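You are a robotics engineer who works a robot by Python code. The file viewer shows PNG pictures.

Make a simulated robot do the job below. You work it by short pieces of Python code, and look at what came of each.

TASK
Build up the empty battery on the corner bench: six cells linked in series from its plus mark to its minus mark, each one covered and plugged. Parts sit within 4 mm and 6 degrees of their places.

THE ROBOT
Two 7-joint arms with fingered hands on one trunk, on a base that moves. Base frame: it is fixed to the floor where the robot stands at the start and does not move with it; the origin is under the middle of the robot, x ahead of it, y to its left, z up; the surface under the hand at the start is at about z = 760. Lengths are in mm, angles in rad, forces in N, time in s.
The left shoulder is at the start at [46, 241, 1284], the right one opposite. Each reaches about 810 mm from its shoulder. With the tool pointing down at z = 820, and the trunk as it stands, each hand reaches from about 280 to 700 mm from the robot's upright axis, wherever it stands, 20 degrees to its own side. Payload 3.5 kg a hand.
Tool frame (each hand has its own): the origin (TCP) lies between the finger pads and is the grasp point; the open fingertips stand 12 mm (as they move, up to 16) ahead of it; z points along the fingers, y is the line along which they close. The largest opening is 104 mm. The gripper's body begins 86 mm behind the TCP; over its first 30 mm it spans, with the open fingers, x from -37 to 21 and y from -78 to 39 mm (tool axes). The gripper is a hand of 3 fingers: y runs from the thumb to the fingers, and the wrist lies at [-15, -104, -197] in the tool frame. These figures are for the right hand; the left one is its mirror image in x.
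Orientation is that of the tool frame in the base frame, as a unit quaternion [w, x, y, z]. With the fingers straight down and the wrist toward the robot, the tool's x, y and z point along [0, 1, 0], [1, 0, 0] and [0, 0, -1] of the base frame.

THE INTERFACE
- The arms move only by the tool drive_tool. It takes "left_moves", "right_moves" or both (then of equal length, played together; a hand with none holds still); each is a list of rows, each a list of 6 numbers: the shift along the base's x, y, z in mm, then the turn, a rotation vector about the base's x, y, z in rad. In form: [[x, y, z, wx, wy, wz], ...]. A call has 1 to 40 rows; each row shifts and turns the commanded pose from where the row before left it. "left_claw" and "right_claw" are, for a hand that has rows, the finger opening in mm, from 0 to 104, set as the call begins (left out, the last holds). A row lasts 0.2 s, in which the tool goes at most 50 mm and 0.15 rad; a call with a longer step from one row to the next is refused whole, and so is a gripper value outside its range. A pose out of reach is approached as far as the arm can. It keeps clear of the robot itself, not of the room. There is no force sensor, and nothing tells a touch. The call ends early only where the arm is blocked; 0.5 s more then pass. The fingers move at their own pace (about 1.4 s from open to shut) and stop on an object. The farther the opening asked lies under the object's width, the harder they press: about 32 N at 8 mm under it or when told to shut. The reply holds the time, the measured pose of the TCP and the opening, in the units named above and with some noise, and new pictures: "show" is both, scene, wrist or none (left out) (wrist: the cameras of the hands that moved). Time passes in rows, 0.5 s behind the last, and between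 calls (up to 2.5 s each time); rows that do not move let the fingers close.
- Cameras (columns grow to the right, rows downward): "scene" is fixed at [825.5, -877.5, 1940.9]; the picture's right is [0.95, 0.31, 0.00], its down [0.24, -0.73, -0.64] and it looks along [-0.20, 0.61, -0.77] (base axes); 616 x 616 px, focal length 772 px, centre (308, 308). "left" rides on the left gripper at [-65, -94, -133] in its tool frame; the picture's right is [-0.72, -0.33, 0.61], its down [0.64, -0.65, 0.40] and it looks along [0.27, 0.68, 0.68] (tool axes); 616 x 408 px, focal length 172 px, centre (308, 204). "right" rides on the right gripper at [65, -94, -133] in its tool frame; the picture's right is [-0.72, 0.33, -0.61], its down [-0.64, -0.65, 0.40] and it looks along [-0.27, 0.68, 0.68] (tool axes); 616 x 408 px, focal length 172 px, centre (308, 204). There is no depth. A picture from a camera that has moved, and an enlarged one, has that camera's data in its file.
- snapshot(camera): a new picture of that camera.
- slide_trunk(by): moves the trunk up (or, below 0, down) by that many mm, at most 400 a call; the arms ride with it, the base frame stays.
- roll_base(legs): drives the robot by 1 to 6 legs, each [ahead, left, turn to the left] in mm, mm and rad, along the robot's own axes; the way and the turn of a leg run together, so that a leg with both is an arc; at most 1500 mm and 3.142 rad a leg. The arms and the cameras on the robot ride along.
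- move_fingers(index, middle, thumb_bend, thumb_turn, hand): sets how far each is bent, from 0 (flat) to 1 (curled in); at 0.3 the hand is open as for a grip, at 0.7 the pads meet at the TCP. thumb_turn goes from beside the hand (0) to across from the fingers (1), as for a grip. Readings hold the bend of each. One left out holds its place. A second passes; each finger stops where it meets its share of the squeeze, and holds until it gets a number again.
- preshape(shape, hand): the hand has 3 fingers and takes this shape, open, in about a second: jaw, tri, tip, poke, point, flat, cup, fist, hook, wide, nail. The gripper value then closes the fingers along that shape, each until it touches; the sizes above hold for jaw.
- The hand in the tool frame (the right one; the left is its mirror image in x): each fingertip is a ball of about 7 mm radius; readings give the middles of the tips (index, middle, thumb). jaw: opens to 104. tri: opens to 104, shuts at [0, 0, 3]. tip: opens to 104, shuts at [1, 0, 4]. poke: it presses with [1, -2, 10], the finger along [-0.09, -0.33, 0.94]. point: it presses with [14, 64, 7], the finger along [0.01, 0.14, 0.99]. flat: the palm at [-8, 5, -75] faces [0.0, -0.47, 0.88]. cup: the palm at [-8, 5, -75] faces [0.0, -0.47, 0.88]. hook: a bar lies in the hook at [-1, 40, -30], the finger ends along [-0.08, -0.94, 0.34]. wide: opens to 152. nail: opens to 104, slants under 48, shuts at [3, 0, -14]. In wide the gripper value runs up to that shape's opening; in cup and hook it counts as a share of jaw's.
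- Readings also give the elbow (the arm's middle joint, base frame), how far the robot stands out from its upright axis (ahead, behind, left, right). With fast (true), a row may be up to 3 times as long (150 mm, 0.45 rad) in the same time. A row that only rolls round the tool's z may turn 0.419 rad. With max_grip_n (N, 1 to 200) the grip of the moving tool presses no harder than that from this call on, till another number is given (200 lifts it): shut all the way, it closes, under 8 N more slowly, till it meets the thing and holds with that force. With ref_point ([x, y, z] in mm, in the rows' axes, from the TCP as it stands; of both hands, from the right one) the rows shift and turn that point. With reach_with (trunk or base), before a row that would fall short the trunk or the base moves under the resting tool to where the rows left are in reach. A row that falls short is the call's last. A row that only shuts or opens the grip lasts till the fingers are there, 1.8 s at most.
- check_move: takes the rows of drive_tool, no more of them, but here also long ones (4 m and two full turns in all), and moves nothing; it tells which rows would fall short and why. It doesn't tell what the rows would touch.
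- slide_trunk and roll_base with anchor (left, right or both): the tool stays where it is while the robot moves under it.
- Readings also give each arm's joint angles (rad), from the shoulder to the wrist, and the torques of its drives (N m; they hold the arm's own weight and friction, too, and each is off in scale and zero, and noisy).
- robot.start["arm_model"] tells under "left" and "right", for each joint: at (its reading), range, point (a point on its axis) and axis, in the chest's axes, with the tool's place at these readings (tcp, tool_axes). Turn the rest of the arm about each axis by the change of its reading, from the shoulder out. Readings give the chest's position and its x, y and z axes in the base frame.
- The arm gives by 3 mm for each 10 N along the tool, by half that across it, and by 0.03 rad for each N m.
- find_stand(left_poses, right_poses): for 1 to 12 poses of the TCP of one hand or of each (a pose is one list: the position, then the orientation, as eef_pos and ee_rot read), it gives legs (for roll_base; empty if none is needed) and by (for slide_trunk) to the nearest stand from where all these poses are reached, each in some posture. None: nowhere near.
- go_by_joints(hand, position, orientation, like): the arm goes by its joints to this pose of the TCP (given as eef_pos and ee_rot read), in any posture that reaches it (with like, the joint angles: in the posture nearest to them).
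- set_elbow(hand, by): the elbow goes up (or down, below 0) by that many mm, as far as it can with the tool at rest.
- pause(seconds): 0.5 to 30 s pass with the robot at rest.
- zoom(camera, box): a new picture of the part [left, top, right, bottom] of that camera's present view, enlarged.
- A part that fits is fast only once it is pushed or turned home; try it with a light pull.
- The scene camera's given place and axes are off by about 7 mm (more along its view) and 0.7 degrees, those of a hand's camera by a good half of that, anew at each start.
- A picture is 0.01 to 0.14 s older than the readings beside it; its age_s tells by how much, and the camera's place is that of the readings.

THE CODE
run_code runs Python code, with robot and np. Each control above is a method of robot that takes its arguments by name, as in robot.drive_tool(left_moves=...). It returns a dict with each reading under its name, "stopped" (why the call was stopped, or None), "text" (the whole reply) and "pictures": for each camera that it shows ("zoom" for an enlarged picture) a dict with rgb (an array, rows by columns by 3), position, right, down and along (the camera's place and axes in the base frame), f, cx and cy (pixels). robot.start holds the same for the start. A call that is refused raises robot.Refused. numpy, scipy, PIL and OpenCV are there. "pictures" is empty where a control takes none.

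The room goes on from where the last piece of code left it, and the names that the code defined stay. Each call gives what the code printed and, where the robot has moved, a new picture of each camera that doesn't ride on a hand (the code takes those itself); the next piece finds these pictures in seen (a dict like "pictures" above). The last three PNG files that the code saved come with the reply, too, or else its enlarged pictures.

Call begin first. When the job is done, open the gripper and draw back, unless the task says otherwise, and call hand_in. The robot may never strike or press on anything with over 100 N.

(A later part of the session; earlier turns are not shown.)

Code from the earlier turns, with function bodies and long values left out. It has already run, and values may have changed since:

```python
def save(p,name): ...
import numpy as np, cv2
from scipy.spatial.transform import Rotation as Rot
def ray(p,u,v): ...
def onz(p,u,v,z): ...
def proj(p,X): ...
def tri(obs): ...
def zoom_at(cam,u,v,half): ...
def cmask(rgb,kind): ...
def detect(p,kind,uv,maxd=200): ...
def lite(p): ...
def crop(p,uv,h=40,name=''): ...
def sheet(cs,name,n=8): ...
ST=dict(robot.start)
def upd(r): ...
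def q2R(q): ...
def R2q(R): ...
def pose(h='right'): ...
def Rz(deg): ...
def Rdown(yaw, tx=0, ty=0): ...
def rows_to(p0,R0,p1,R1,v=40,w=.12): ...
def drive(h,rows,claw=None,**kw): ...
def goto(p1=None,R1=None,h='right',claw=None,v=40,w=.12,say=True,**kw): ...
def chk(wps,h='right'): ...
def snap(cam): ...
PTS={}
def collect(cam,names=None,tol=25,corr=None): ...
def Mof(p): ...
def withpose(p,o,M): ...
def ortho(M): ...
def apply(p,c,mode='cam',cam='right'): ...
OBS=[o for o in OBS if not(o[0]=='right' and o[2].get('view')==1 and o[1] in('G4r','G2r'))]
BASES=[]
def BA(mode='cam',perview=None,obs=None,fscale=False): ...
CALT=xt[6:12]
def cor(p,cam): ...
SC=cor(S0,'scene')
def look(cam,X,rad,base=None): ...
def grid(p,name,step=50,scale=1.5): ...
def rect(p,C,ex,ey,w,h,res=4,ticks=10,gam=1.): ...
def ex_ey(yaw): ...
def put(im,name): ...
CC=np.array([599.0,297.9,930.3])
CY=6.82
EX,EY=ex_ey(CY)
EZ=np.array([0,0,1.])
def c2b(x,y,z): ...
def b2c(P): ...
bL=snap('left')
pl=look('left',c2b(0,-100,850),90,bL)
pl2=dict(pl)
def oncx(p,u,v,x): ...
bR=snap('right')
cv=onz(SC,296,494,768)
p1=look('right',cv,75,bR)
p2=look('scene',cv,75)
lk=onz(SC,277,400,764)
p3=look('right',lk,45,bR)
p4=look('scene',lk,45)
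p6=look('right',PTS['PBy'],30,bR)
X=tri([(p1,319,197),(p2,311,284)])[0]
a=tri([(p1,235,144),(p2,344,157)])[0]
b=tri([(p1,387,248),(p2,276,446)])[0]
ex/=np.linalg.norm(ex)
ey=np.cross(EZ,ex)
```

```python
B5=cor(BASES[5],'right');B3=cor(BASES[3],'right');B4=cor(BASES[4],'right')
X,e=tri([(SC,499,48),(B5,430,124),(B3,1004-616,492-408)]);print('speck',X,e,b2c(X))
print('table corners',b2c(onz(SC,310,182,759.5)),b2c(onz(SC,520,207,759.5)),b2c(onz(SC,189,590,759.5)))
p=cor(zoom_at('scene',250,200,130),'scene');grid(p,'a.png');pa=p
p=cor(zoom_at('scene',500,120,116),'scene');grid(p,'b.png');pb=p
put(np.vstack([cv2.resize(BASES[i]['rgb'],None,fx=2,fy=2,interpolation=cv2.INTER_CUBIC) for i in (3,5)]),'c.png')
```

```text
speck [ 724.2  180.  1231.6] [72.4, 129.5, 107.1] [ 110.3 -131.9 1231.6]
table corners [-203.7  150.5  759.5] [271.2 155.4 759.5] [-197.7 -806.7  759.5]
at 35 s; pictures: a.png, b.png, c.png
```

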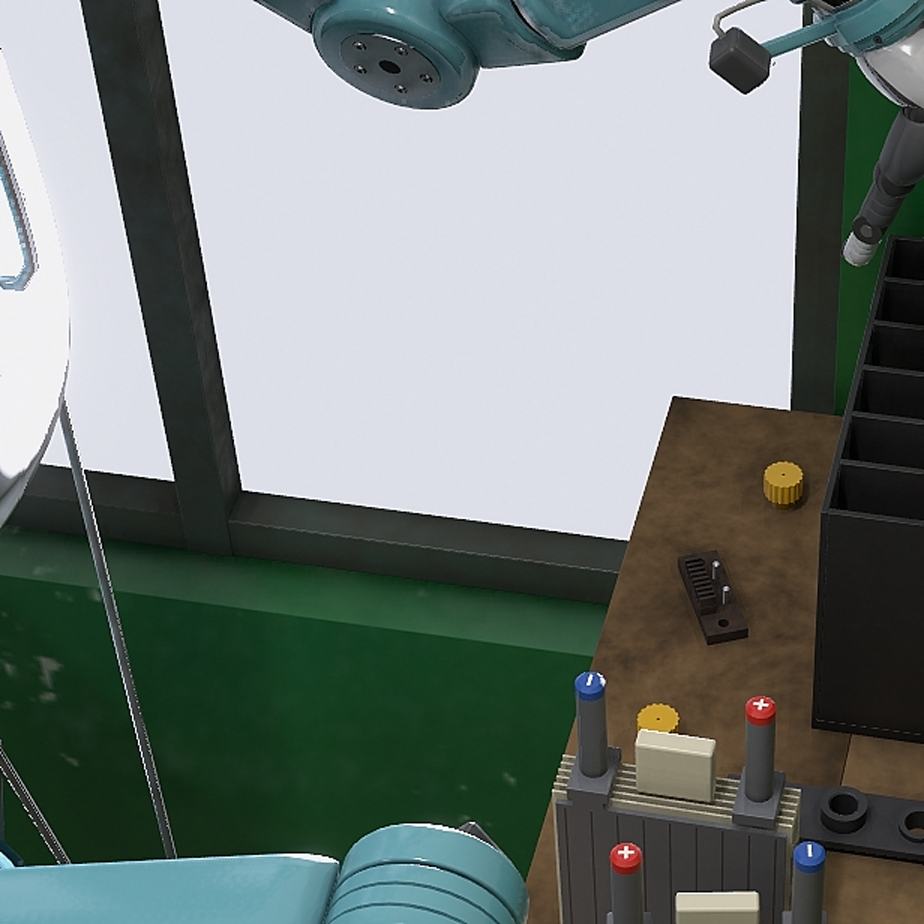

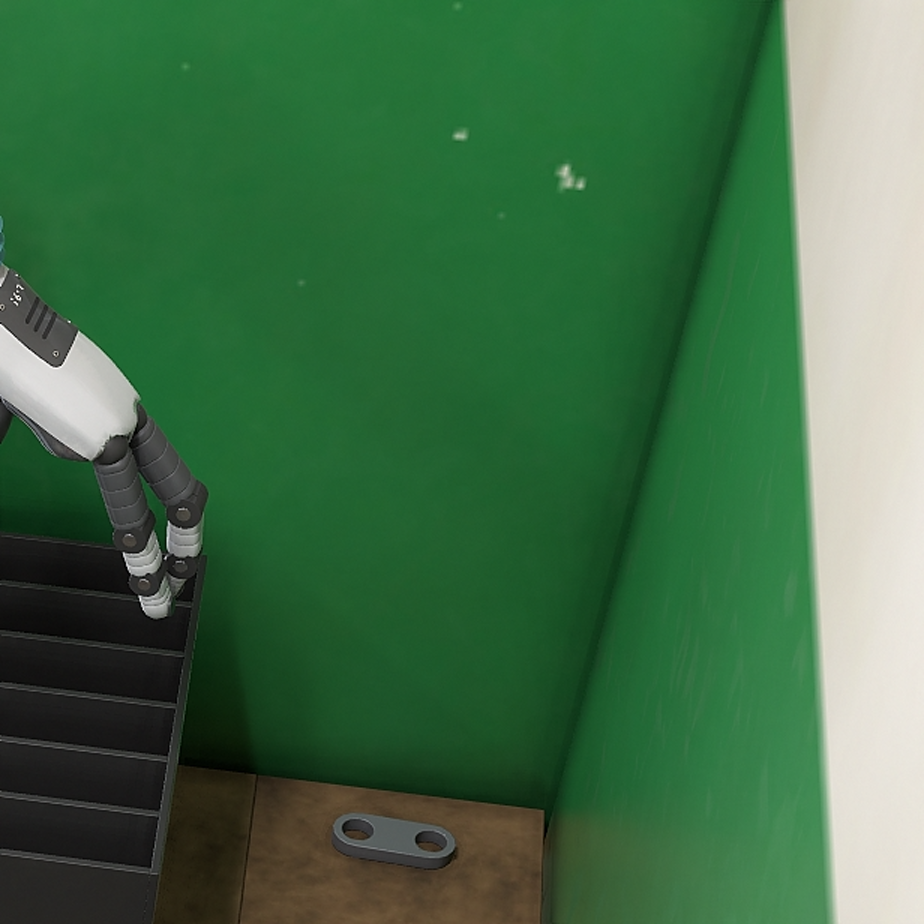

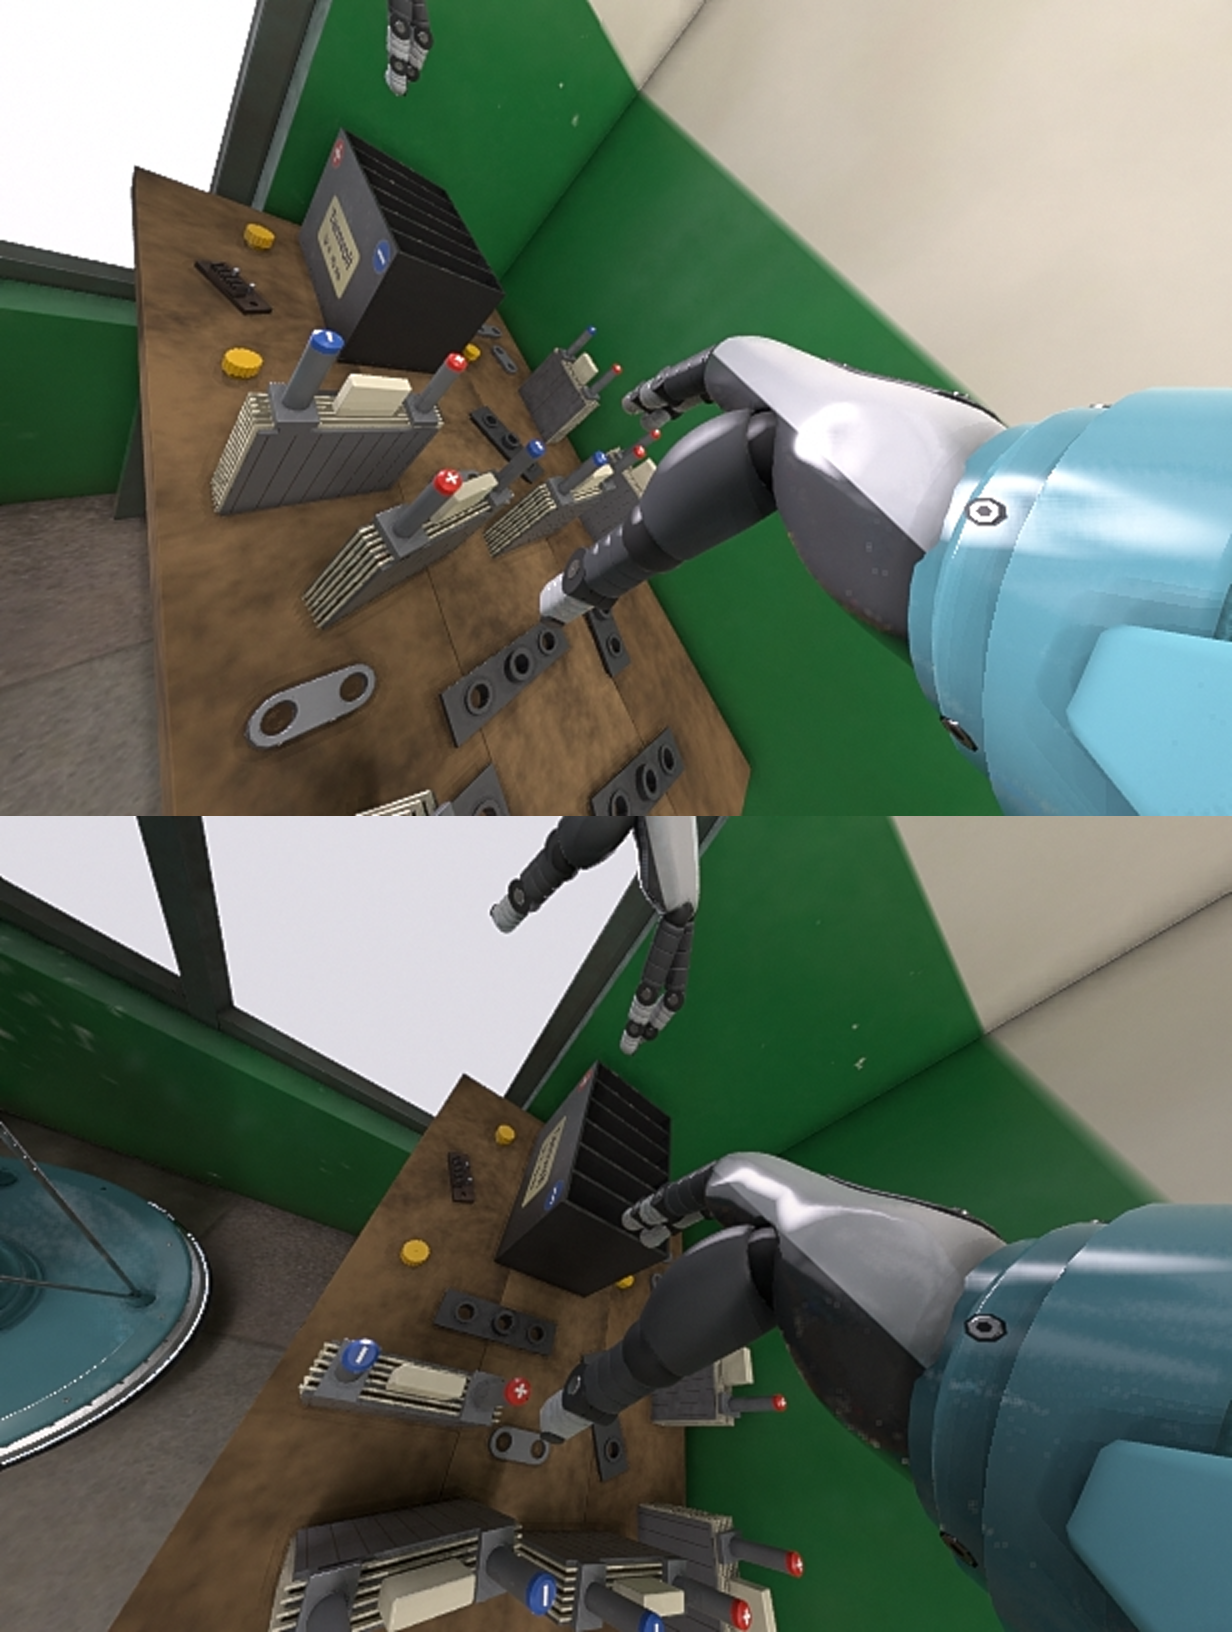

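```python
for n,obs in dict(speck=[(pb,570/1.5,177/1.5),(B5,860/2,(1063-816)/2),(B3,575/2,120/2)],speck2=[(pb,460/1.5,134/1.5),(B5,855/2,(1027-816)/2),(B3,561/2,85/2)],corner=[(B5,982/2,(1034-816)/2),(B3,639/2,91/2)],frame=[(pa,241/1.5,490/1.5),(B5,232/2,(1005-816)/2)],frame2=[(pa,230/1.5,518/1.5),(B5,219/2,(1019-816)/2)]).items():
    X,e=tri(obs);print(n,X,e,b2c(X))
print('floor line',b2c(onz(B3,60/2,499/2,0)),b2c(onz(B5,300/2,(1209-816)/2,0)))
```

```text
speck [ 787.7  481.4 1140.5] [0.4, 0.5, 0.8] [ 209.2  159.7 1140.5]
speck2 [ 734.9  473.6 1157. ] [0.1, 1.1, 1.1] [ 155.8  158.3 1157. ]
corner [ 853.9  488.  1248.8] [1.1, 1.1] [ 275.7  158.5 1248.8]
frame [ 20.5 469.6 539.7] [0.3, 0.3] [-554.1  239.2  539.7]
frame2 [ 31.3 431.  544.4] [3.7, 3.7] [-547.8  199.6  544.4]
floor line [-233.9  160.5    0. ] [-433.5  177.5    0. ]
at 35 s; pictures: none, as the robot has not moved
```

```python
print('leg behind',b2c(onz(SC,20,472,0)),onz(SC,20,472,0),'robot',b2c([0,0,0]))
print('table leg',b2c(onz(B3,125/2,517/2,0)))
p=cor(zoom_at('scene',130,440,130),'scene');grid(p,'a.png')
AM=robot.start['arm_model']
def fk(h,q,full=False):
    m=AM[h];R=np.eye(3);t=np.zeros(3);pts=[];axs=[]
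    for i in range(7):
        a=np.array(m['axis'][i]);a=a/np.linalg.norm(a);c=np.array(m['point'][i]);pts.append(R@c+t);axs.append(R@a)
        Ri=Rot.from_rotvec(a*(q[i]-m['at'][i])).as_matrix();t=R@(c-Ri@c)+t;R=R@Ri
    p=R@m['tcp']+t;Rt=R@np.array(m['tool_axes']).T
    return (p,Rt,np.array(pts),np.array(axs)) if full else (p,Rt)
def chest(): return np.array(ST['chest position']),np.array(ST['chest axes']).T
for h in('left','right'):
    cp,cR=chest();p,R,pts,axs=fk(h,ST[h+'_joint angles'],True);print(cp+cR@p,ST[h+'_eef_pos'],cp+cR@pts[3],ST[h+'_elbow'],np.degrees(Rot.from_matrix(cR@R@pose(h)[1].T).magnitude()))
for q in([0,.2,0,.3,0,0,0],[-.3,.15,0,1.6,0,-.5,0],[-.2,.2,0,.8,0,0,0]):
    p,R,pts,_=fk('left',q,True);print(q,cp+cR@p,(cR@R)[:,2],(cR@R)[:,1],cp+cR@pts[3],cp+cR@pts[5])
b=snap('right');grid(cor(BASES[4],'right'),'b.png',scale=2)
```

```text
leg behind [-936.3 -333.7    0. ] [-291.1 -144.6    0. ] robot [-630.1 -224.7    0. ]
table leg [-161.5  102.5    0. ]
[ 599.2  251.4 1044.4] [598.8, 250.2, 1043.6] [ 265.8  326.1 1093.2] [267.1, 328.3, 1091.4] 0.1958872439426897
[ 649.  -329.  1001.8] [648.3, -330.2, 1002.1] [ 276.2 -384.2 1149.8] [275.3, -384.0, 1152.2] 0.20581210573113765
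[0, 0.2, 0, 0.3, 0, 0, 0] [103.8 384.9 493.5] [-0.4  0.2 -0.9] [ 0.9  0.1 -0.4] [ 53.3 301.3 987. ] [ 88.4 355.8 714.7]
[-0.3, 0.15, 0, 1.6, 0, -0.5, 0] [336.7 294.3 686.3] [ 0.1  0.1 -1. ] [ 1.  -0.1  0.1] [-35.7 286.5 995.7] [216.8 289.5 875.1]
[-0.2, 0.2, 0, 0.8, 0, 0, 0] [191.1 364.7 532.9] [-0.1  0.2 -1. ] [ 1.  -0.  -0.1] [ -5.8 301.3 991.5] [110.6 343.9 740.5]
at 35 s; pictures: a.png, b.png
```

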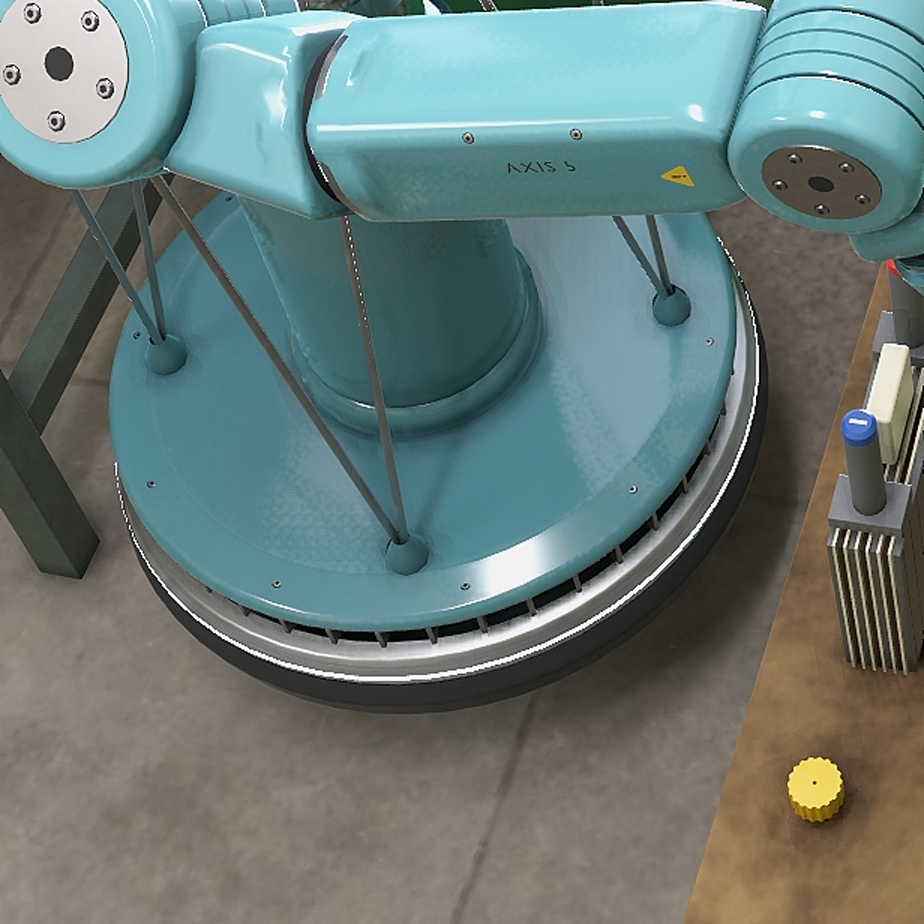

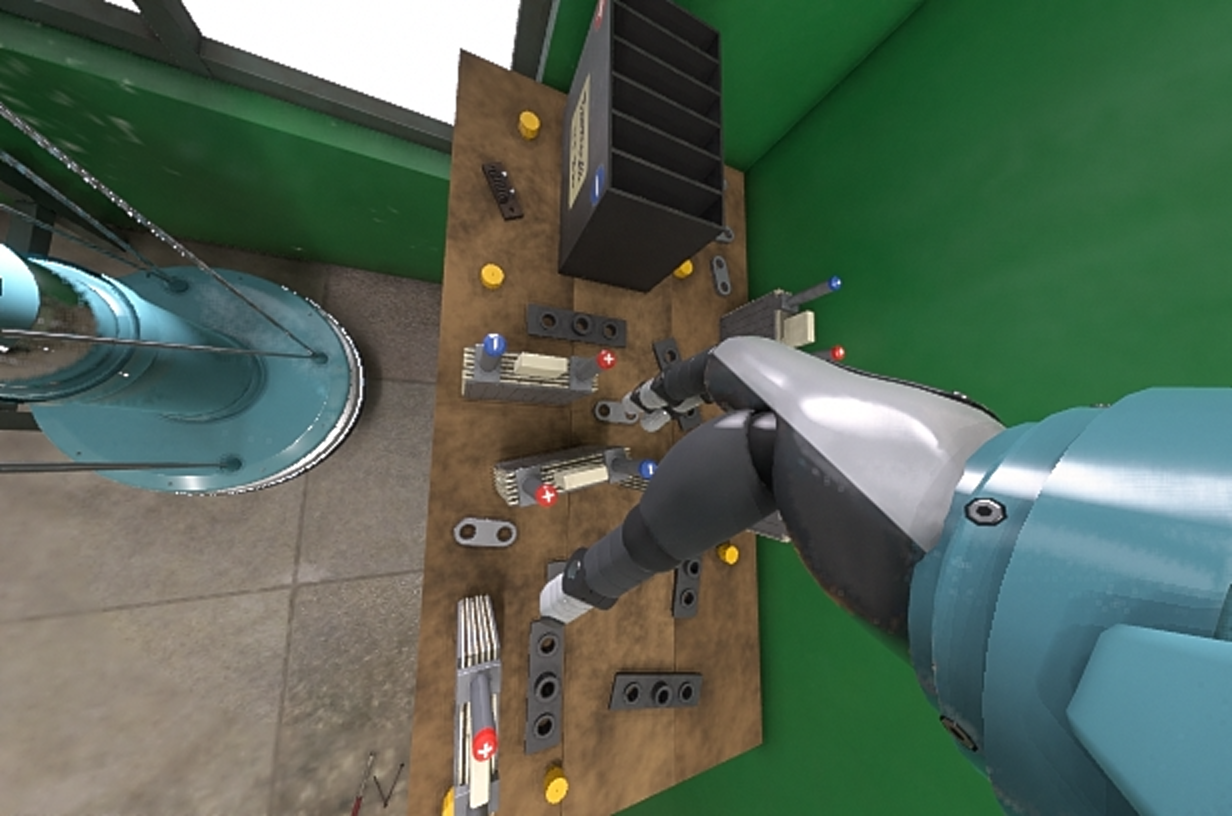

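```python
upd(robot.preshape(shape='fist',hand='left'))
cp,cR=chest()
def fkb(h,q):
    cp,cR=chest();p,R,pts,_=fk(h,q,True);return cp+cR@p,cR@R,(cR@pts.T).T+cp
for q in([-.25,.1,0,.5,0,0,0],[-.3,.12,0,.6,0,-.2,0],[-.2,.12,0,.35,0,0,0]):
    p,R,pts=fkb('left',q);print(q,p,R[:,2],pts[3],pts[5],'cam',p+R@[-65,-94,-133])
pp,RP,_=fkb('left',[-.25,.15,0,.55,0,0,0])
wl=[([450,260,1020],Rdown(0)),([330,290,900],Rdown(0)),([290,300,720],Rdown(0)),([200,320,580],RP),(pp,RP)]
chk(wl,'left')
```

```text
[-0.25, 0.1, 0, 0.5, 0, 0, 0] [  3.5 303.2 488.8] [-0.5  0.1 -0.9] [-21.5 271.5 990.3] [ -0.4 297.2 712.4] cam [-22.6 224.  643.1]
[-0.3, 0.12, 0, 0.6, 0, -0.2, 0] [-30.  317.9 497.1] [-0.6  0.1 -0.8] [-35.9 277.5 994.6] [ -0.6 306.9 718.6] cam [-32.7 235.1 651.7]
[-0.2, 0.12, 0, 0.35, 0, 0, 0] [-31.6 321.2 487.3] [-0.5  0.1 -0.8] [ -6.6 277.5 987.9] [-13.3 309.9 710. ] cam [-41.6 238.1 641.4]
every row is in reach
left fingertips at the last pose, as now bent (base frame): [[47.0, 325.0, 546.0], [47.0, 341.0, 548.0], [55.0, 318.0, 501.0]]
at 36 s; pictures: scene
```

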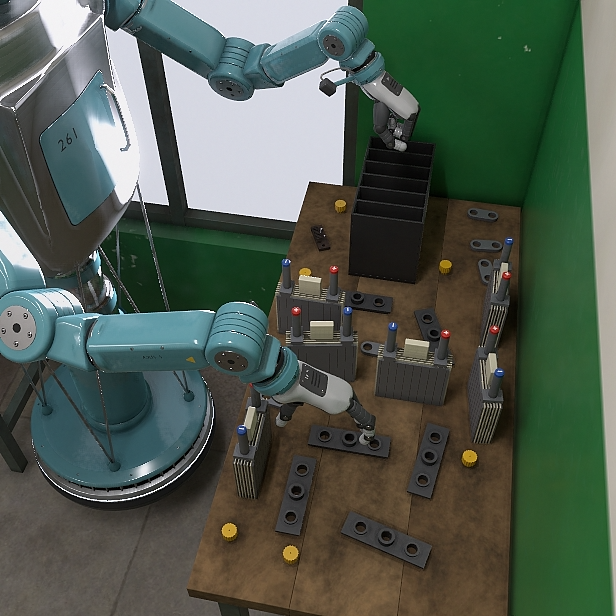

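```python
goto([580,-200,1060],Rdown(20))
goto([470,250,1030],Rdown(0),h='left');print(ST['left_elbow'])
r=upd(robot.roll_base(legs=[[0,-90,0]]));print(r['robot x, y, heading'],r['left_eef_pos'],r['stands out'])
def rb(P):
    x,y,a=ST['robot x, y, heading'];return np.array([x,y,0])+Rz(np.degrees(a))@np.array(P,float)
for P in([330,290,900],[290,300,720]):
    goto(rb(P),Rdown(0),h='left');print(ST['left_elbow'],ST['stands out'],ST['left_joint angles'])
b=snap('left');grid(b,'a.png',scale=1.5)
```

```text
right at [ 580.2 -201.1 1057.1] err [ 0.2 -1.1 -2.9] rot err 0.23 deg open 103.6 t 37.8
left at [ 471.2  250.9 1028.7] err [ 1.2  0.9 -1.3] rot err 0.16 deg open 96.0 t 39.0
[178.1, 355.8, 1039.0]
[0.0, -88.4, 0.001] [471.3, 161.3, 1029.0] [658.0, 240.0, 423.0, 457.0]
left at [330.2 203.  902.5] err [0.5 1.1 2.5] rot err 0.16 deg open 96.0 t 42.1
[-37.1, 294.3, 1028.9] [658.0, 240.0, 453.0, 458.0] [-0.347, 0.49, 0.058, 2.395, 0.291, -1.295, 0.33]
left at [289.7 209.4 719.1] err [ 0.  -2.2 -0.9] rot err 0.00 deg open 96.0 t 43.7
[-70.5, 255.9, 1026.5] [658.0, 240.0, 405.0, 458.0] [-0.45, 0.354, -0.059, 1.82, 0.138, -0.63, 0.237]
at 44 s; pictures: scene, a.png
```

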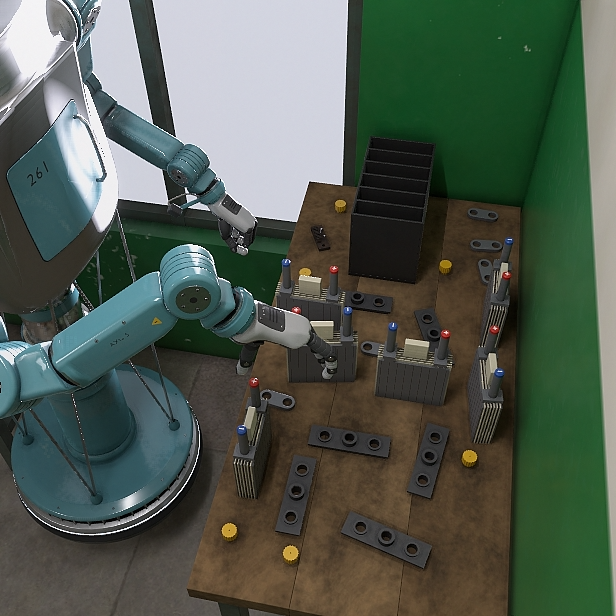

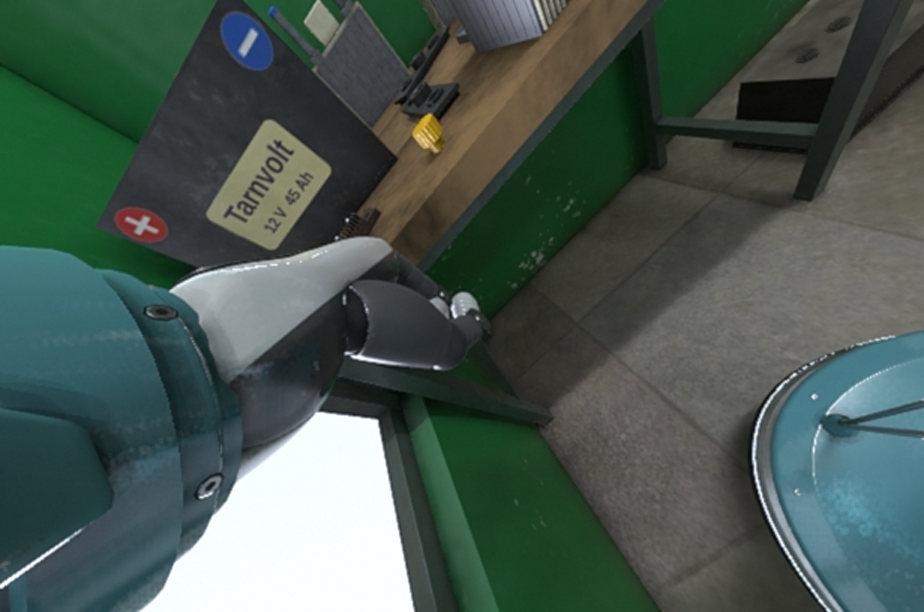

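```python
P=PTS['PCy'];pz=look('left',P-[0,0,12],25,b);d=P-pz['position'];d[2]=0;d/=np.linalg.norm(d);print(pz['position'])
cv5=onz(SC,358,298,782);print(cv5);pz2=look('left',cv5-[0,0,12],55,b)
put(rect(pz,[P[0],P[1],772],np.cross(d,EZ),EZ,50,44,12,5),'a.png');grid(pz2,'b.png',scale=1.5)
goto(rb([200,320,580]),RP,h='left');goto(rb([50,325,500]),RP,h='left');print(ST['left_elbow'],ST['stands out'],ST['left_joint angles'])
b=snap('left');grid(b,'c.png',scale=1.5)
```

```text
[192.  143.4 851.8]
[585.6  97.5 782. ]
left at [199.9 231.3 579.7] err [ 0.2 -0.2 -0.3] rot err 0.47 deg open 96.0 t 45.2
left at [ 48.4 236.2 499.5] err [-1.3 -0.1 -0.5] rot err 0.33 deg open 96.0 t 46.9
[-26.8, 190.6, 992.6] [658.0, 240.0, 364.0, 458.0] [-0.271, 0.136, -0.016, 0.665, -0.244, -0.096, 0.244]
at 47 s; pictures: scene, a.png, b.png, c.png
```

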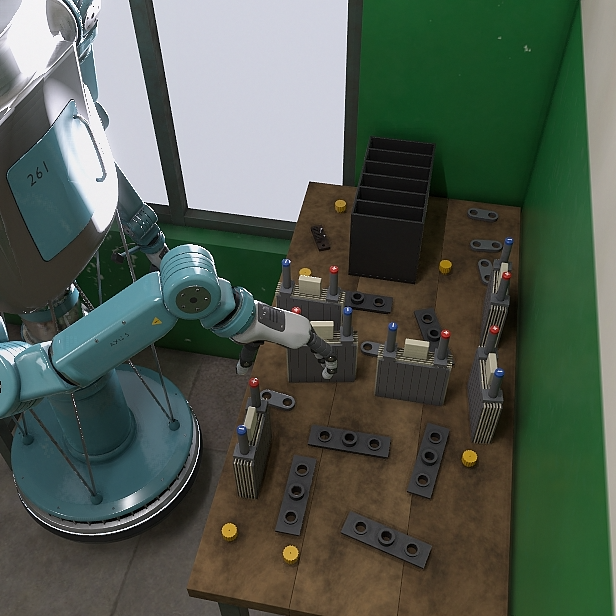

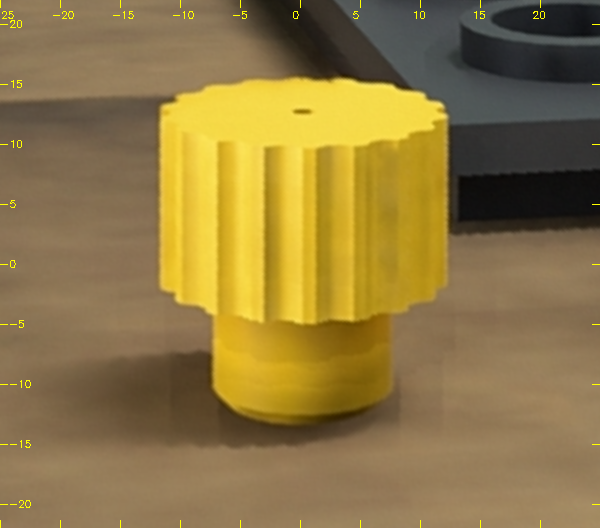

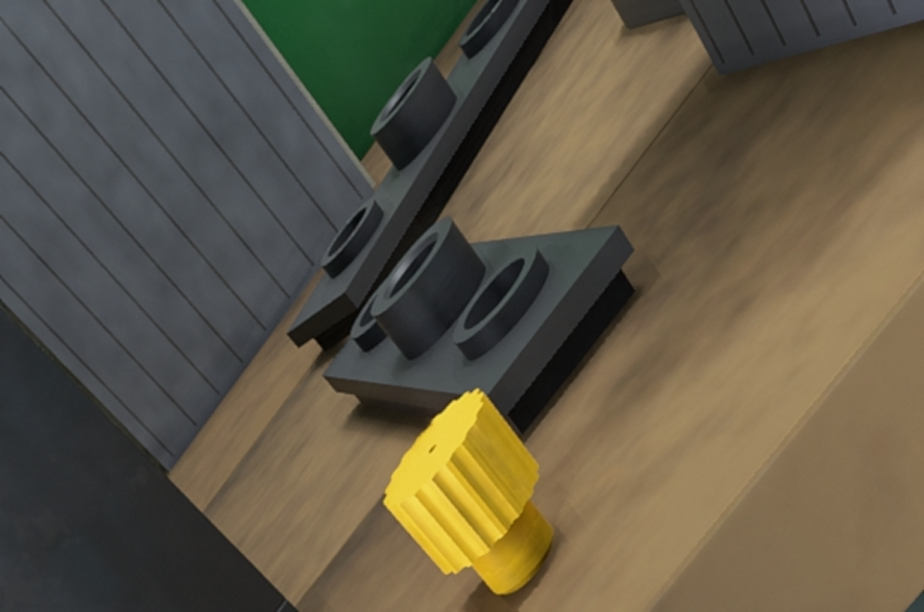

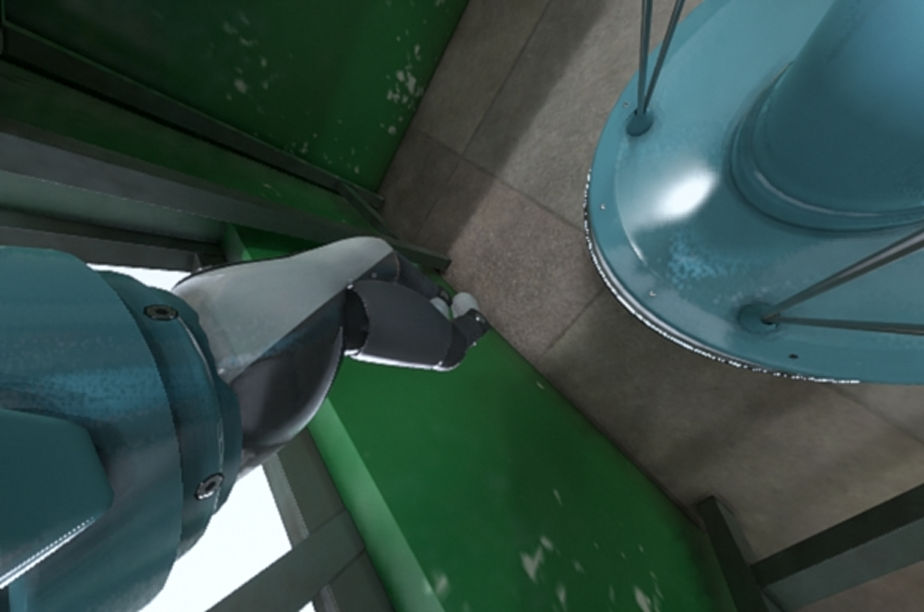

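```python
r=upd(robot.slide_trunk(by=100));print(r['chest position'],r['chest axes'],r['right_eef_pos'],r['left_eef_pos'],r['trunk travel left (down, up)'],r['stands out'])
LIM=np.array(AM['right']['range'])
def ik(p,R,cp,cR,q0=None,h='right'):
    pc=cR.T@(np.array(p,float)-cp);Rc=cR.T@R
    q=np.array(q0 if q0 is not None else [.7,.5,-.4,1.5,.5,-1.4,0.],float);mid=np.array([.6,.6,-.3,1.4,0.3,-1.0,0]);
    for it in range(60):
        a,Ra,pts,axs=fk(h,q,True);e=np.r_[(pc-a)/300,Rot.from_matrix(Rc@Ra.T).as_rotvec()]
        J=np.vstack([np.cross(axs,a-pts).T/300,axs.T]);Jp=J.T@np.linalg.inv(J@J.T+1e-3*np.eye(6))
        g=-((q-LIM.mean(1))/(LIM[:,1]-LIM[:,0])*2)**5*.3+(mid-q)*.05*np.array([1,1,1,0,0,0,0])
        dq=Jp@e+(np.eye(7)-Jp@J)@g*(it<45);q=np.clip(q+dq*min(1,.3/max(abs(dq).max(),1e-9)),LIM[:,0],LIM[:,1])
    a,Ra,pts,axs=fk(h,q,True)
    return q,np.linalg.norm(pc-a)+200*Rot.from_matrix(Rc@Ra.T).magnitude(),cp+cR@pts[3]
def stand_chest(cx,cy,hd,z,pitch=4.2,fx=26):
    Rh=Rz(CY+hd);return c2b(cx,cy,z)+Rh@[fx,0,0],Rh@Rot.from_euler('y',pitch,degrees=True).as_matrix()
GR={}
for g in ['G1','G2','G3','G4','G5','G6']:
    a,b=PTS[g+'r'],PTS[g+'b'];GR[g]=((a+b)/2,np.degrees(np.arctan2(*(a-b)[[1,0]])));print(g,b2c(GR[g][0]),round(GR[g][1],1))
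def evalstand(st,poses):
    cp,cR=stand_chest(*st)
    for n,p,R in poses:
        q,e,el=ik(p,R,cp,cR)
        with np.printoptions(precision=2): print('  ',n,'BAD %.0f'%e if e>2 else 'ok',q,b2c(el).round())
poses=[('c1lo',c2b(0,100,940),Rdown(CY+90)),('c1hi',c2b(0,100,1130),Rdown(CY+90)),('c6lo',c2b(0,-100,940),Rdown(CY+90)),('c6hi',c2b(0,-100,1130),Rdown(CY+90)),('lk1',c2b(43,80,945),Rdown(CY,0,15)),('lk5',c2b(43,-80,945),Rdown(CY,0,0))]
for g,y in dict(G1=96.6,G2=108.5,G3=97.3,G4=8.6,G5=6,G6=14.4).items(): poses+=[(g+'lo',[*GR[g][0][:2],906],Rdown(y)),(g+'hi',[*GR[g][0][:2],1120],Rdown(y))]
for st in[(-460,-260,45,1385),(-460,-230,30,1385)]:
    print(st);evalstand(st,poses)
```

```text
[10.6, -90.6, 1386.3] [[0.9996, -0.0001, -0.0284], [0.0001, 1.0, 0.0], [0.0284, 0.0, 0.9996]] [580.4, -290.3, 1158.9] [49.5, 236.0, 600.2] [-481.0, 273.0] [658.0, 240.0, 362.0, 437.0]
G1 [-115.  -281.5  948.2] 6.6
G2 [ -75.1 -378.1  948.2] -161.5
G3 [  87.9 -388.   948.3] 7.3
G4 [-149.5 -582.8  948.2] 98.6
G5 [ 223.2 -195.4  948.2] -84.0
G6 [ 213.3 -405.8  948.2] 104.4
(-460, -260, 45, 1385)
   c1lo ok [ 0.79  0.14 -0.68  0.99  0.76 -0.93 -0.41] [ -88. -262. 1172.]
   c1hi ok [ 1.05  0.29 -0.75  1.39  0.89 -1.33 -0.08] [ -29. -265. 1235.]
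   c6lo ok [ 0.28  0.66 -0.49  1.76  0.88 -1.   -0.34] [ -80. -467. 1148.]
   c6hi ok [ 0.66  0.9  -0.54  2.1   1.14 -1.32  0.02] [  -4. -467. 1232.]
   lk1 ok [ 0.69  0.04 -0.69  1.13 -0.21 -1.27  1.55] [-125. -258. 1149.]
   lk5 ok [ 0.34  0.2  -0.46  1.66 -0.31 -1.59  1.19] [-151. -357. 1103.]
   G1lo ok [-0.48  1.14 -0.44  2.17  0.49 -0.45  0.12] [-103. -623. 1252.]
   G1hi BAD 120 [-0.54  0.62  0.6   2.51  1.21 -1.52 -0.27] [-207. -614. 1177.]
   G2lo ok [-0.66  0.4   0.49  1.99  1.25 -1.26 -1.37] [-281. -605. 1164.]
   G2hi ok [-0.64  0.55  1.01  2.49  1.63 -1.7  -0.84] [-236. -628. 1188.]
   G3lo ok [-0.33  0.76  0.36  1.48  1.49 -1.14 -1.33] [-147. -592. 1179.]
   G3hi ok [-0.36  0.86  0.85  1.92  1.56 -1.62 -0.87] [-127. -611. 1212.]
   G4lo BAD 26 [-1.15 -0.16  0.67  2.07  0.83 -0.36 -0.15] [-473. -572. 1261.]
   G4hi BAD 36 [-0.63 -0.37  1.9   2.51  1.32 -1.59 -0.39] [-456. -476. 1169.]
   G5lo ok [ 0.45  0.52 -0.31  1.24  0.04 -1.13  1.03] [ -71. -411. 1145.]
   G5hi ok [ 0.73  0.86 -0.46  1.7   0.43 -1.65  1.09] [   2. -450. 1235.]
   G6lo ok [-0.18  0.77  0.19  1.49  0.44 -0.84  0.63] [-125. -568. 1171.]
   G6hi ok [-0.12  0.85  0.62  1.93  0.63 -1.51  0.48] [ -98. -575. 1197.]
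(-460, -230, 30, 1385)
   c1lo ok [ 0.97 -0.16 -0.82  0.56  0.93 -0.83 -0.68] [-124. -234. 1216.]
   c1hi ok [ 1.17  0.02 -0.89  1.13  0.97 -1.25 -0.23] [ -68. -263. 1261.]
   c6lo ok [ 0.49  0.44 -0.64  1.56  0.91 -1.09 -0.54] [-127. -446. 1137.]
   c6hi ok [ 0.87  0.63 -0.74  1.91  1.14 -1.37 -0.14] [ -48. -456. 1221.]
   lk1 ok [ 0.83 -0.16 -0.91  0.85 -0.12 -1.12  1.55] [-150. -246. 1182.]
   lk5 ok [ 0.51  0.11 -0.7   1.48 -0.24 -1.51  1.18] [-166. -354. 1119.]
   G1lo ok [-0.14  0.98 -0.56  2.07  0.91 -0.69 -0.45] [-192. -632. 1201.]
   G1hi BAD 45 [-0.14  1.09  0.06  2.51  1.27 -1.24 -0.15] [-167. -649. 1243.]
   G2lo ok [-0.36  1.1  -0.23  1.89  1.56 -0.77 -1.24] [-197. -662. 1241.]
   G2hi ok [-0.38  0.88  0.59  2.36  1.63 -1.57 -0.81] [-228. -655. 1212.]
   G3lo ok [ 0.17  0.86 -0.21  1.29  1.55 -1.12 -1.36] [-146. -587. 1187.]
   G3hi ok [ 0.13  1.2   0.06  1.75  1.73 -1.35 -0.92] [-129. -642. 1278.]
   G4lo ok [-0.86 -0.12  0.82  2.1   0.84 -0.74 -0.42] [-507. -519. 1188.]
   G4hi BAD 58 [-0.69 -0.07  1.53  2.51  1.17 -1.57 -0.2 ] [-477. -525. 1164.]
   G5lo ok [ 0.71  0.27 -0.47  0.93 -0.01 -1.    0.9 ] [ -97. -378. 1162.]
   G5hi ok [ 0.91  0.46 -0.51  1.46  0.24 -1.61  0.84] [ -47. -411. 1217.]
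   G6lo ok [ 0.28  0.72 -0.22  1.29  0.46 -0.83  0.5 ] [-137. -547. 1164.]
   G6hi ok [ 0.43  1.1  -0.21  1.74  0.77 -1.3   0.65] [-101. -607. 1260.]
at 49 s; pictures: scene
```

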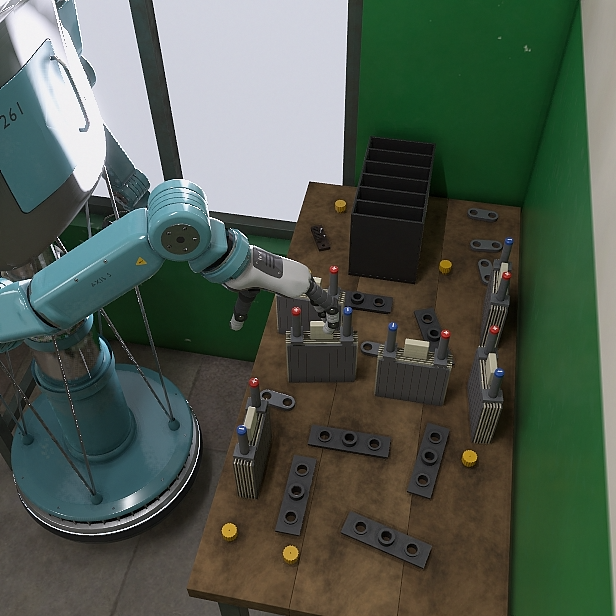

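```python
def roll_to(cx,cy,hd,turn_first=False):
    x,y,a=ST['robot x, y, heading'];T=c2b(cx,cy,0);A=np.radians(CY+hd)
    if turn_first: d=Rz(-np.degrees(A))@(T-[x,y,0]);legs=[[0,0,A-a],[d[0],d[1],0]]
    else: d=Rz(-np.degrees(a))@(T-[x,y,0]);legs=[[d[0],d[1],0],[0,0,A-a]]
    legs=[[float(v) for v in l] for l in legs if np.hypot(l[0],l[1])>3 or abs(l[2])>.01]
    if not legs: return
    r=upd(robot.roll_base(legs=legs));x,y,a=ST['robot x, y, heading']
    print('base',b2c([x,y,0])[:2],'hd %.1f'%(np.degrees(a)-CY),'R',b2c(ST['right_eef_pos']),'L',b2c(ST['left_eef_pos']))
goto(rb([540,-200,1130]),Rdown(20))
roll_to(-480,-330,35);roll_to(-470,-235,35)
goto(c2b(60,-250,1060),Rdown(CY+20))
def resid(names=None):
    n0=len(OBS);b,cs=collect('right',names,corr=lambda p:cor(p,'right'),tol=10);out=[]
    for c,n,p,uv in OBS[n0:]:
        X=onz(cor(p,'right'),*uv,PTS[n][2]);out.append(X-PTS[n]);print(n,(X-PTS[n])[:2],end='; ')
    print();return b
b=resid();grid(b,'a.png',scale=1.5);print(ST['right_joint angles'],b2c(ST['right_elbow']),ST['chest position'])
```

```text
right at [ 537.8 -288.2 1129.5] err [-2.4 -0.  -0.5] rot err 0.26 deg open 103.6 t 49.4
base [-479.2 -333.2] hd 35.2 R [  75.1 -181.7 1131.2] L [-628.6  -35.7  599.7]
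base [-468.6 -231.4] hd 35.3 R [  84.4  -83.1 1131.2] L [-619.3   63.1  599.4]
right at [ 687.2   54.6 1058.9] err [-1.1 -2.2 -1.1] rot err 0.11 deg open 103.6 t 55.8
G1r [0.5 0.4]; G3r [ 0.9 -0. ]; G3b [0.7 0.1]; G5r [ 0.5 -0.2]; G5b [1.1 0.3]; G6b [ 1.3 -0.3]; PCy [0.9 0.4]; PDy [ 1.1 -0.3]; 
[0.183, 0.798, -0.281, 2.168, 0.382, -1.501, 0.836] [-138.7 -549.9 1174.7] [166.3, 18.4, 1387.0]
at 56 s; pictures: scene, a.png
```

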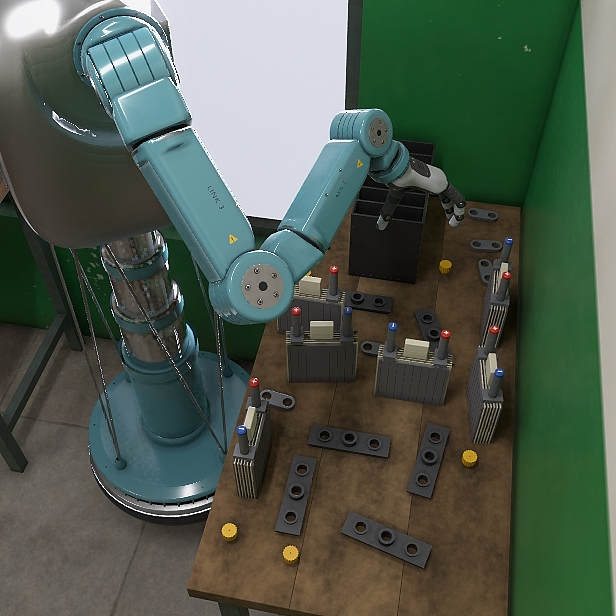

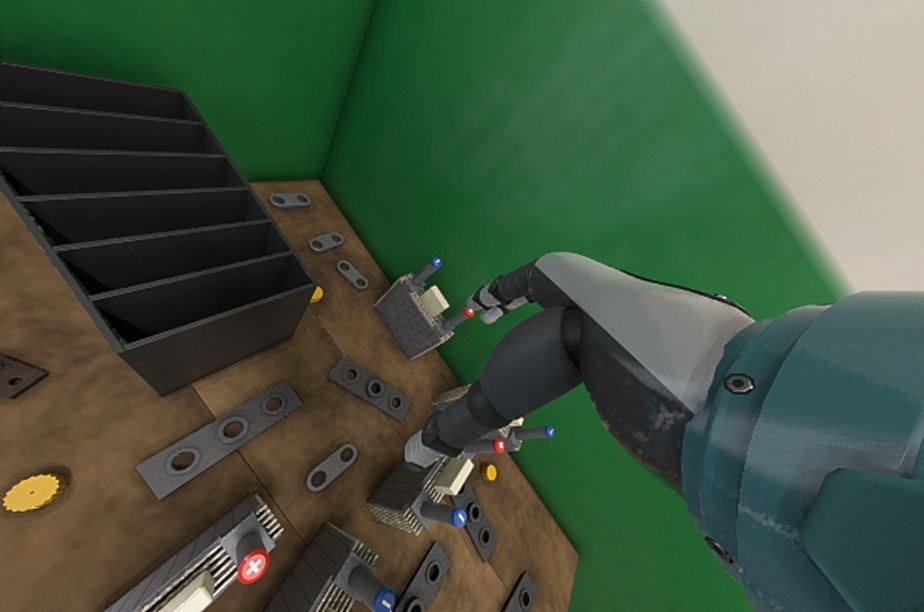

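```python
tp=[700,-20,1100];tR=Rdown(8,0,-40)
chk([(tp,tR)])
goto(tp,tR)
def grip(o,h='right',**kw):
    r=upd(robot.drive_tool(**{h+'_moves':[[0,0,0,0,0,0]],h+'_claw':float(o)},**kw));print('open',r[h+'_opening'],r[h+'_fingertips'],r[h+'_bend']);return r
def handview(w=150,h=150,res=3.2):
    p,R=pose();C=p+R@[0,0,-50];pz=look('scene',C,85);return rect(pz,C,R[:,1],-R[:,2],w,h,res)
ims=[]
for o in(101,34,12):
    grip(o);ims.append(handview())
upd(robot.preshape(shape='nail',hand='right'));ims2=[]
for o in(40,26,12):
    grip(o);ims2.append(handview())
put(np.vstack([np.hstack(ims),np.hstack(ims2)]),'a.png')
```

```text
every row is in reach
right fingertips at the last pose, as now bent (base frame): [[758.0, -9.0, 1094.0], [761.0, -22.0, 1104.0], [642.0, -29.0, 1099.0]]
right at [ 699.1  -20.6 1098.8] err [-0.9 -0.6 -1.2] rot err 0.33 deg open 103.6 t 57.8
open 96.4 [[5.7, 57.6, 3.2], [-10.7, 58.0, 4.2], [0.0, -57.6, 2.3]] [0.31, 0.31, 0.35, 0.97]
open 30.9 [[6.4, 23.7, 4.1], [-10.7, 24.1, 3.2], [0.8, -23.0, 3.0]] [0.58, 0.57, 0.58, 1.0]
open 11.6 [[6.2, 11.6, 3.3], [-11.1, 12.8, 4.2], [-0.1, -14.5, 3.7]] [0.66, 0.65, 0.65, 1.0]
open 40.2 [[1.2, 26.4, -14.8], [-8.9, -3.7, -46.8], [1.1, -27.7, -14.9]] [0.66, 0.93, 0.43, 1.0]
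open 26.1 [[1.8, 18.9, -14.4], [-9.4, -4.4, -48.0], [1.7, -20.4, -15.6]] [0.72, 0.93, 0.5, 1.0]
open 11.5 [[3.2, 12.9, -13.3], [-9.2, -4.2, -47.0], [1.9, -13.4, -14.9]] [0.73, 0.93, 0.5, 1.0]
at 67 s; pictures: scene, a.png
```

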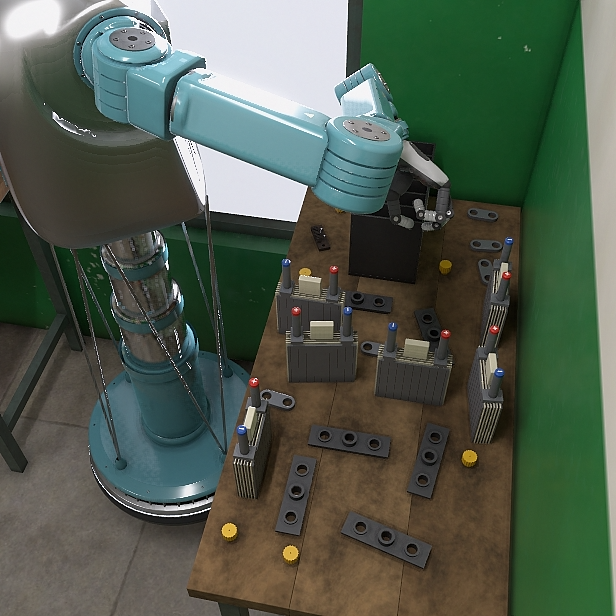

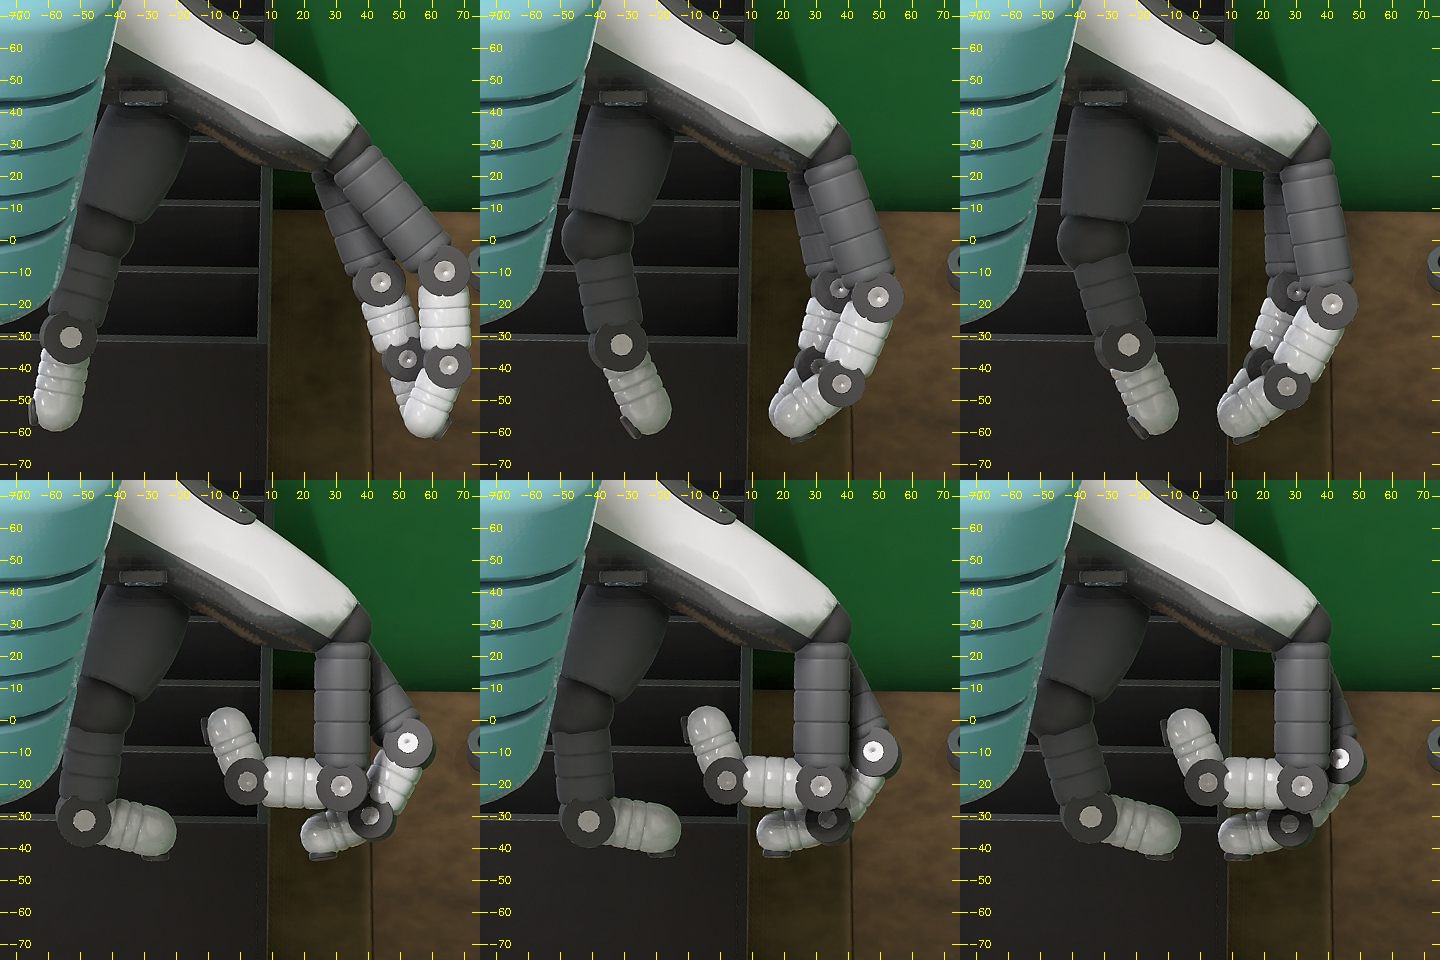

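```python
def cort(p): return apply(p,CALT,'tcp','right')
def hlook(X,rad,base):
    pc=cort(base);X=np.asarray(X,float);z=(X-pc['position'])@pc['along'];u,v=proj(pc,X);k=np.linalg.norm(X-pc['position'])/z
    p=zoom_at('right',u,v,max(34,min(204,pc['f']*rad/z*k)));p['tcp'],p['R']=base['tcp'],base['R'];return cort(p)
def mark(X,kind,base,tol=12):
    p=hlook(X,30,base);z=(X-p['position'])@p['along'];uv=detect(p,kind,proj(p,X),tol*p['f']/z);return p,uv
def meas_group(g,base=None):
    base=base or snap('right');out={}
    for k in 'rb':
        p,uv=mark(PTS[g+k],k,base)
        if uv is not None: out[k]=onz(p,*uv,948.0)-PTS[g+k];print(g+k,'offset',out[k][:2])
    return out
goto([700,-20,1080],Rdown(10));upd(robot.preshape(shape='jaw',hand='right'));grip(21)
g='G5';yaw=6.0;C=GR[g][0].copy();Y=Rz(yaw)[:,0]
chk([([*(C-30*Y)[:2],990],Rdown(yaw)),([*C[:2],905],Rdown(yaw)),([*(C-30*Y)[:2],1115],Rdown(yaw)),(c2b(60,-60,1120),Rdown(60)),(c2b(0,60,1120),Rdown(CY+90)),(c2b(0,60,940),Rdown(CY+90))])
goto([*(C-30*Y)[:2],990],Rdown(yaw));goto([*(C-4*Y)[:2],970],Rdown(yaw),v=10)
b=snap('right');o=meas_group(g,b);grid(hlook(C-[0,0,20],80,b),'a.png',scale=1.5);grid(look('scene',C+[0,0,20],90),'b.png',scale=1)
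```

```text
right at [ 700.9  -19.8 1081.3] err [0.9 0.2 1.3] rot err 0.41 deg open 11.2 t 68.9
open 20.0 [[5.6, 16.8, 3.0], [-10.6, 17.6, 4.1], [0.0, -16.4, 2.8]] [0.62, 0.62, 0.62, 1.0]
every row is in reach
right fingertips at the last pose, as now bent (base frame): [[584.0, 375.0, 936.0], [601.0, 377.0, 936.0], [594.0, 341.0, 937.0]]
right at [814.5 127.9 989.6] err [ 0.5  0.6 -0.4] rot err 0.59 deg open 19.6 t 73.7
right at [839.  131.5 970.3] err [-0.8  1.5  0.3] rot err 0.11 deg open 19.6 t 74.8
G5b offset [0.5 3.3]
at 75 s; pictures: scene, a.png, b.png
```

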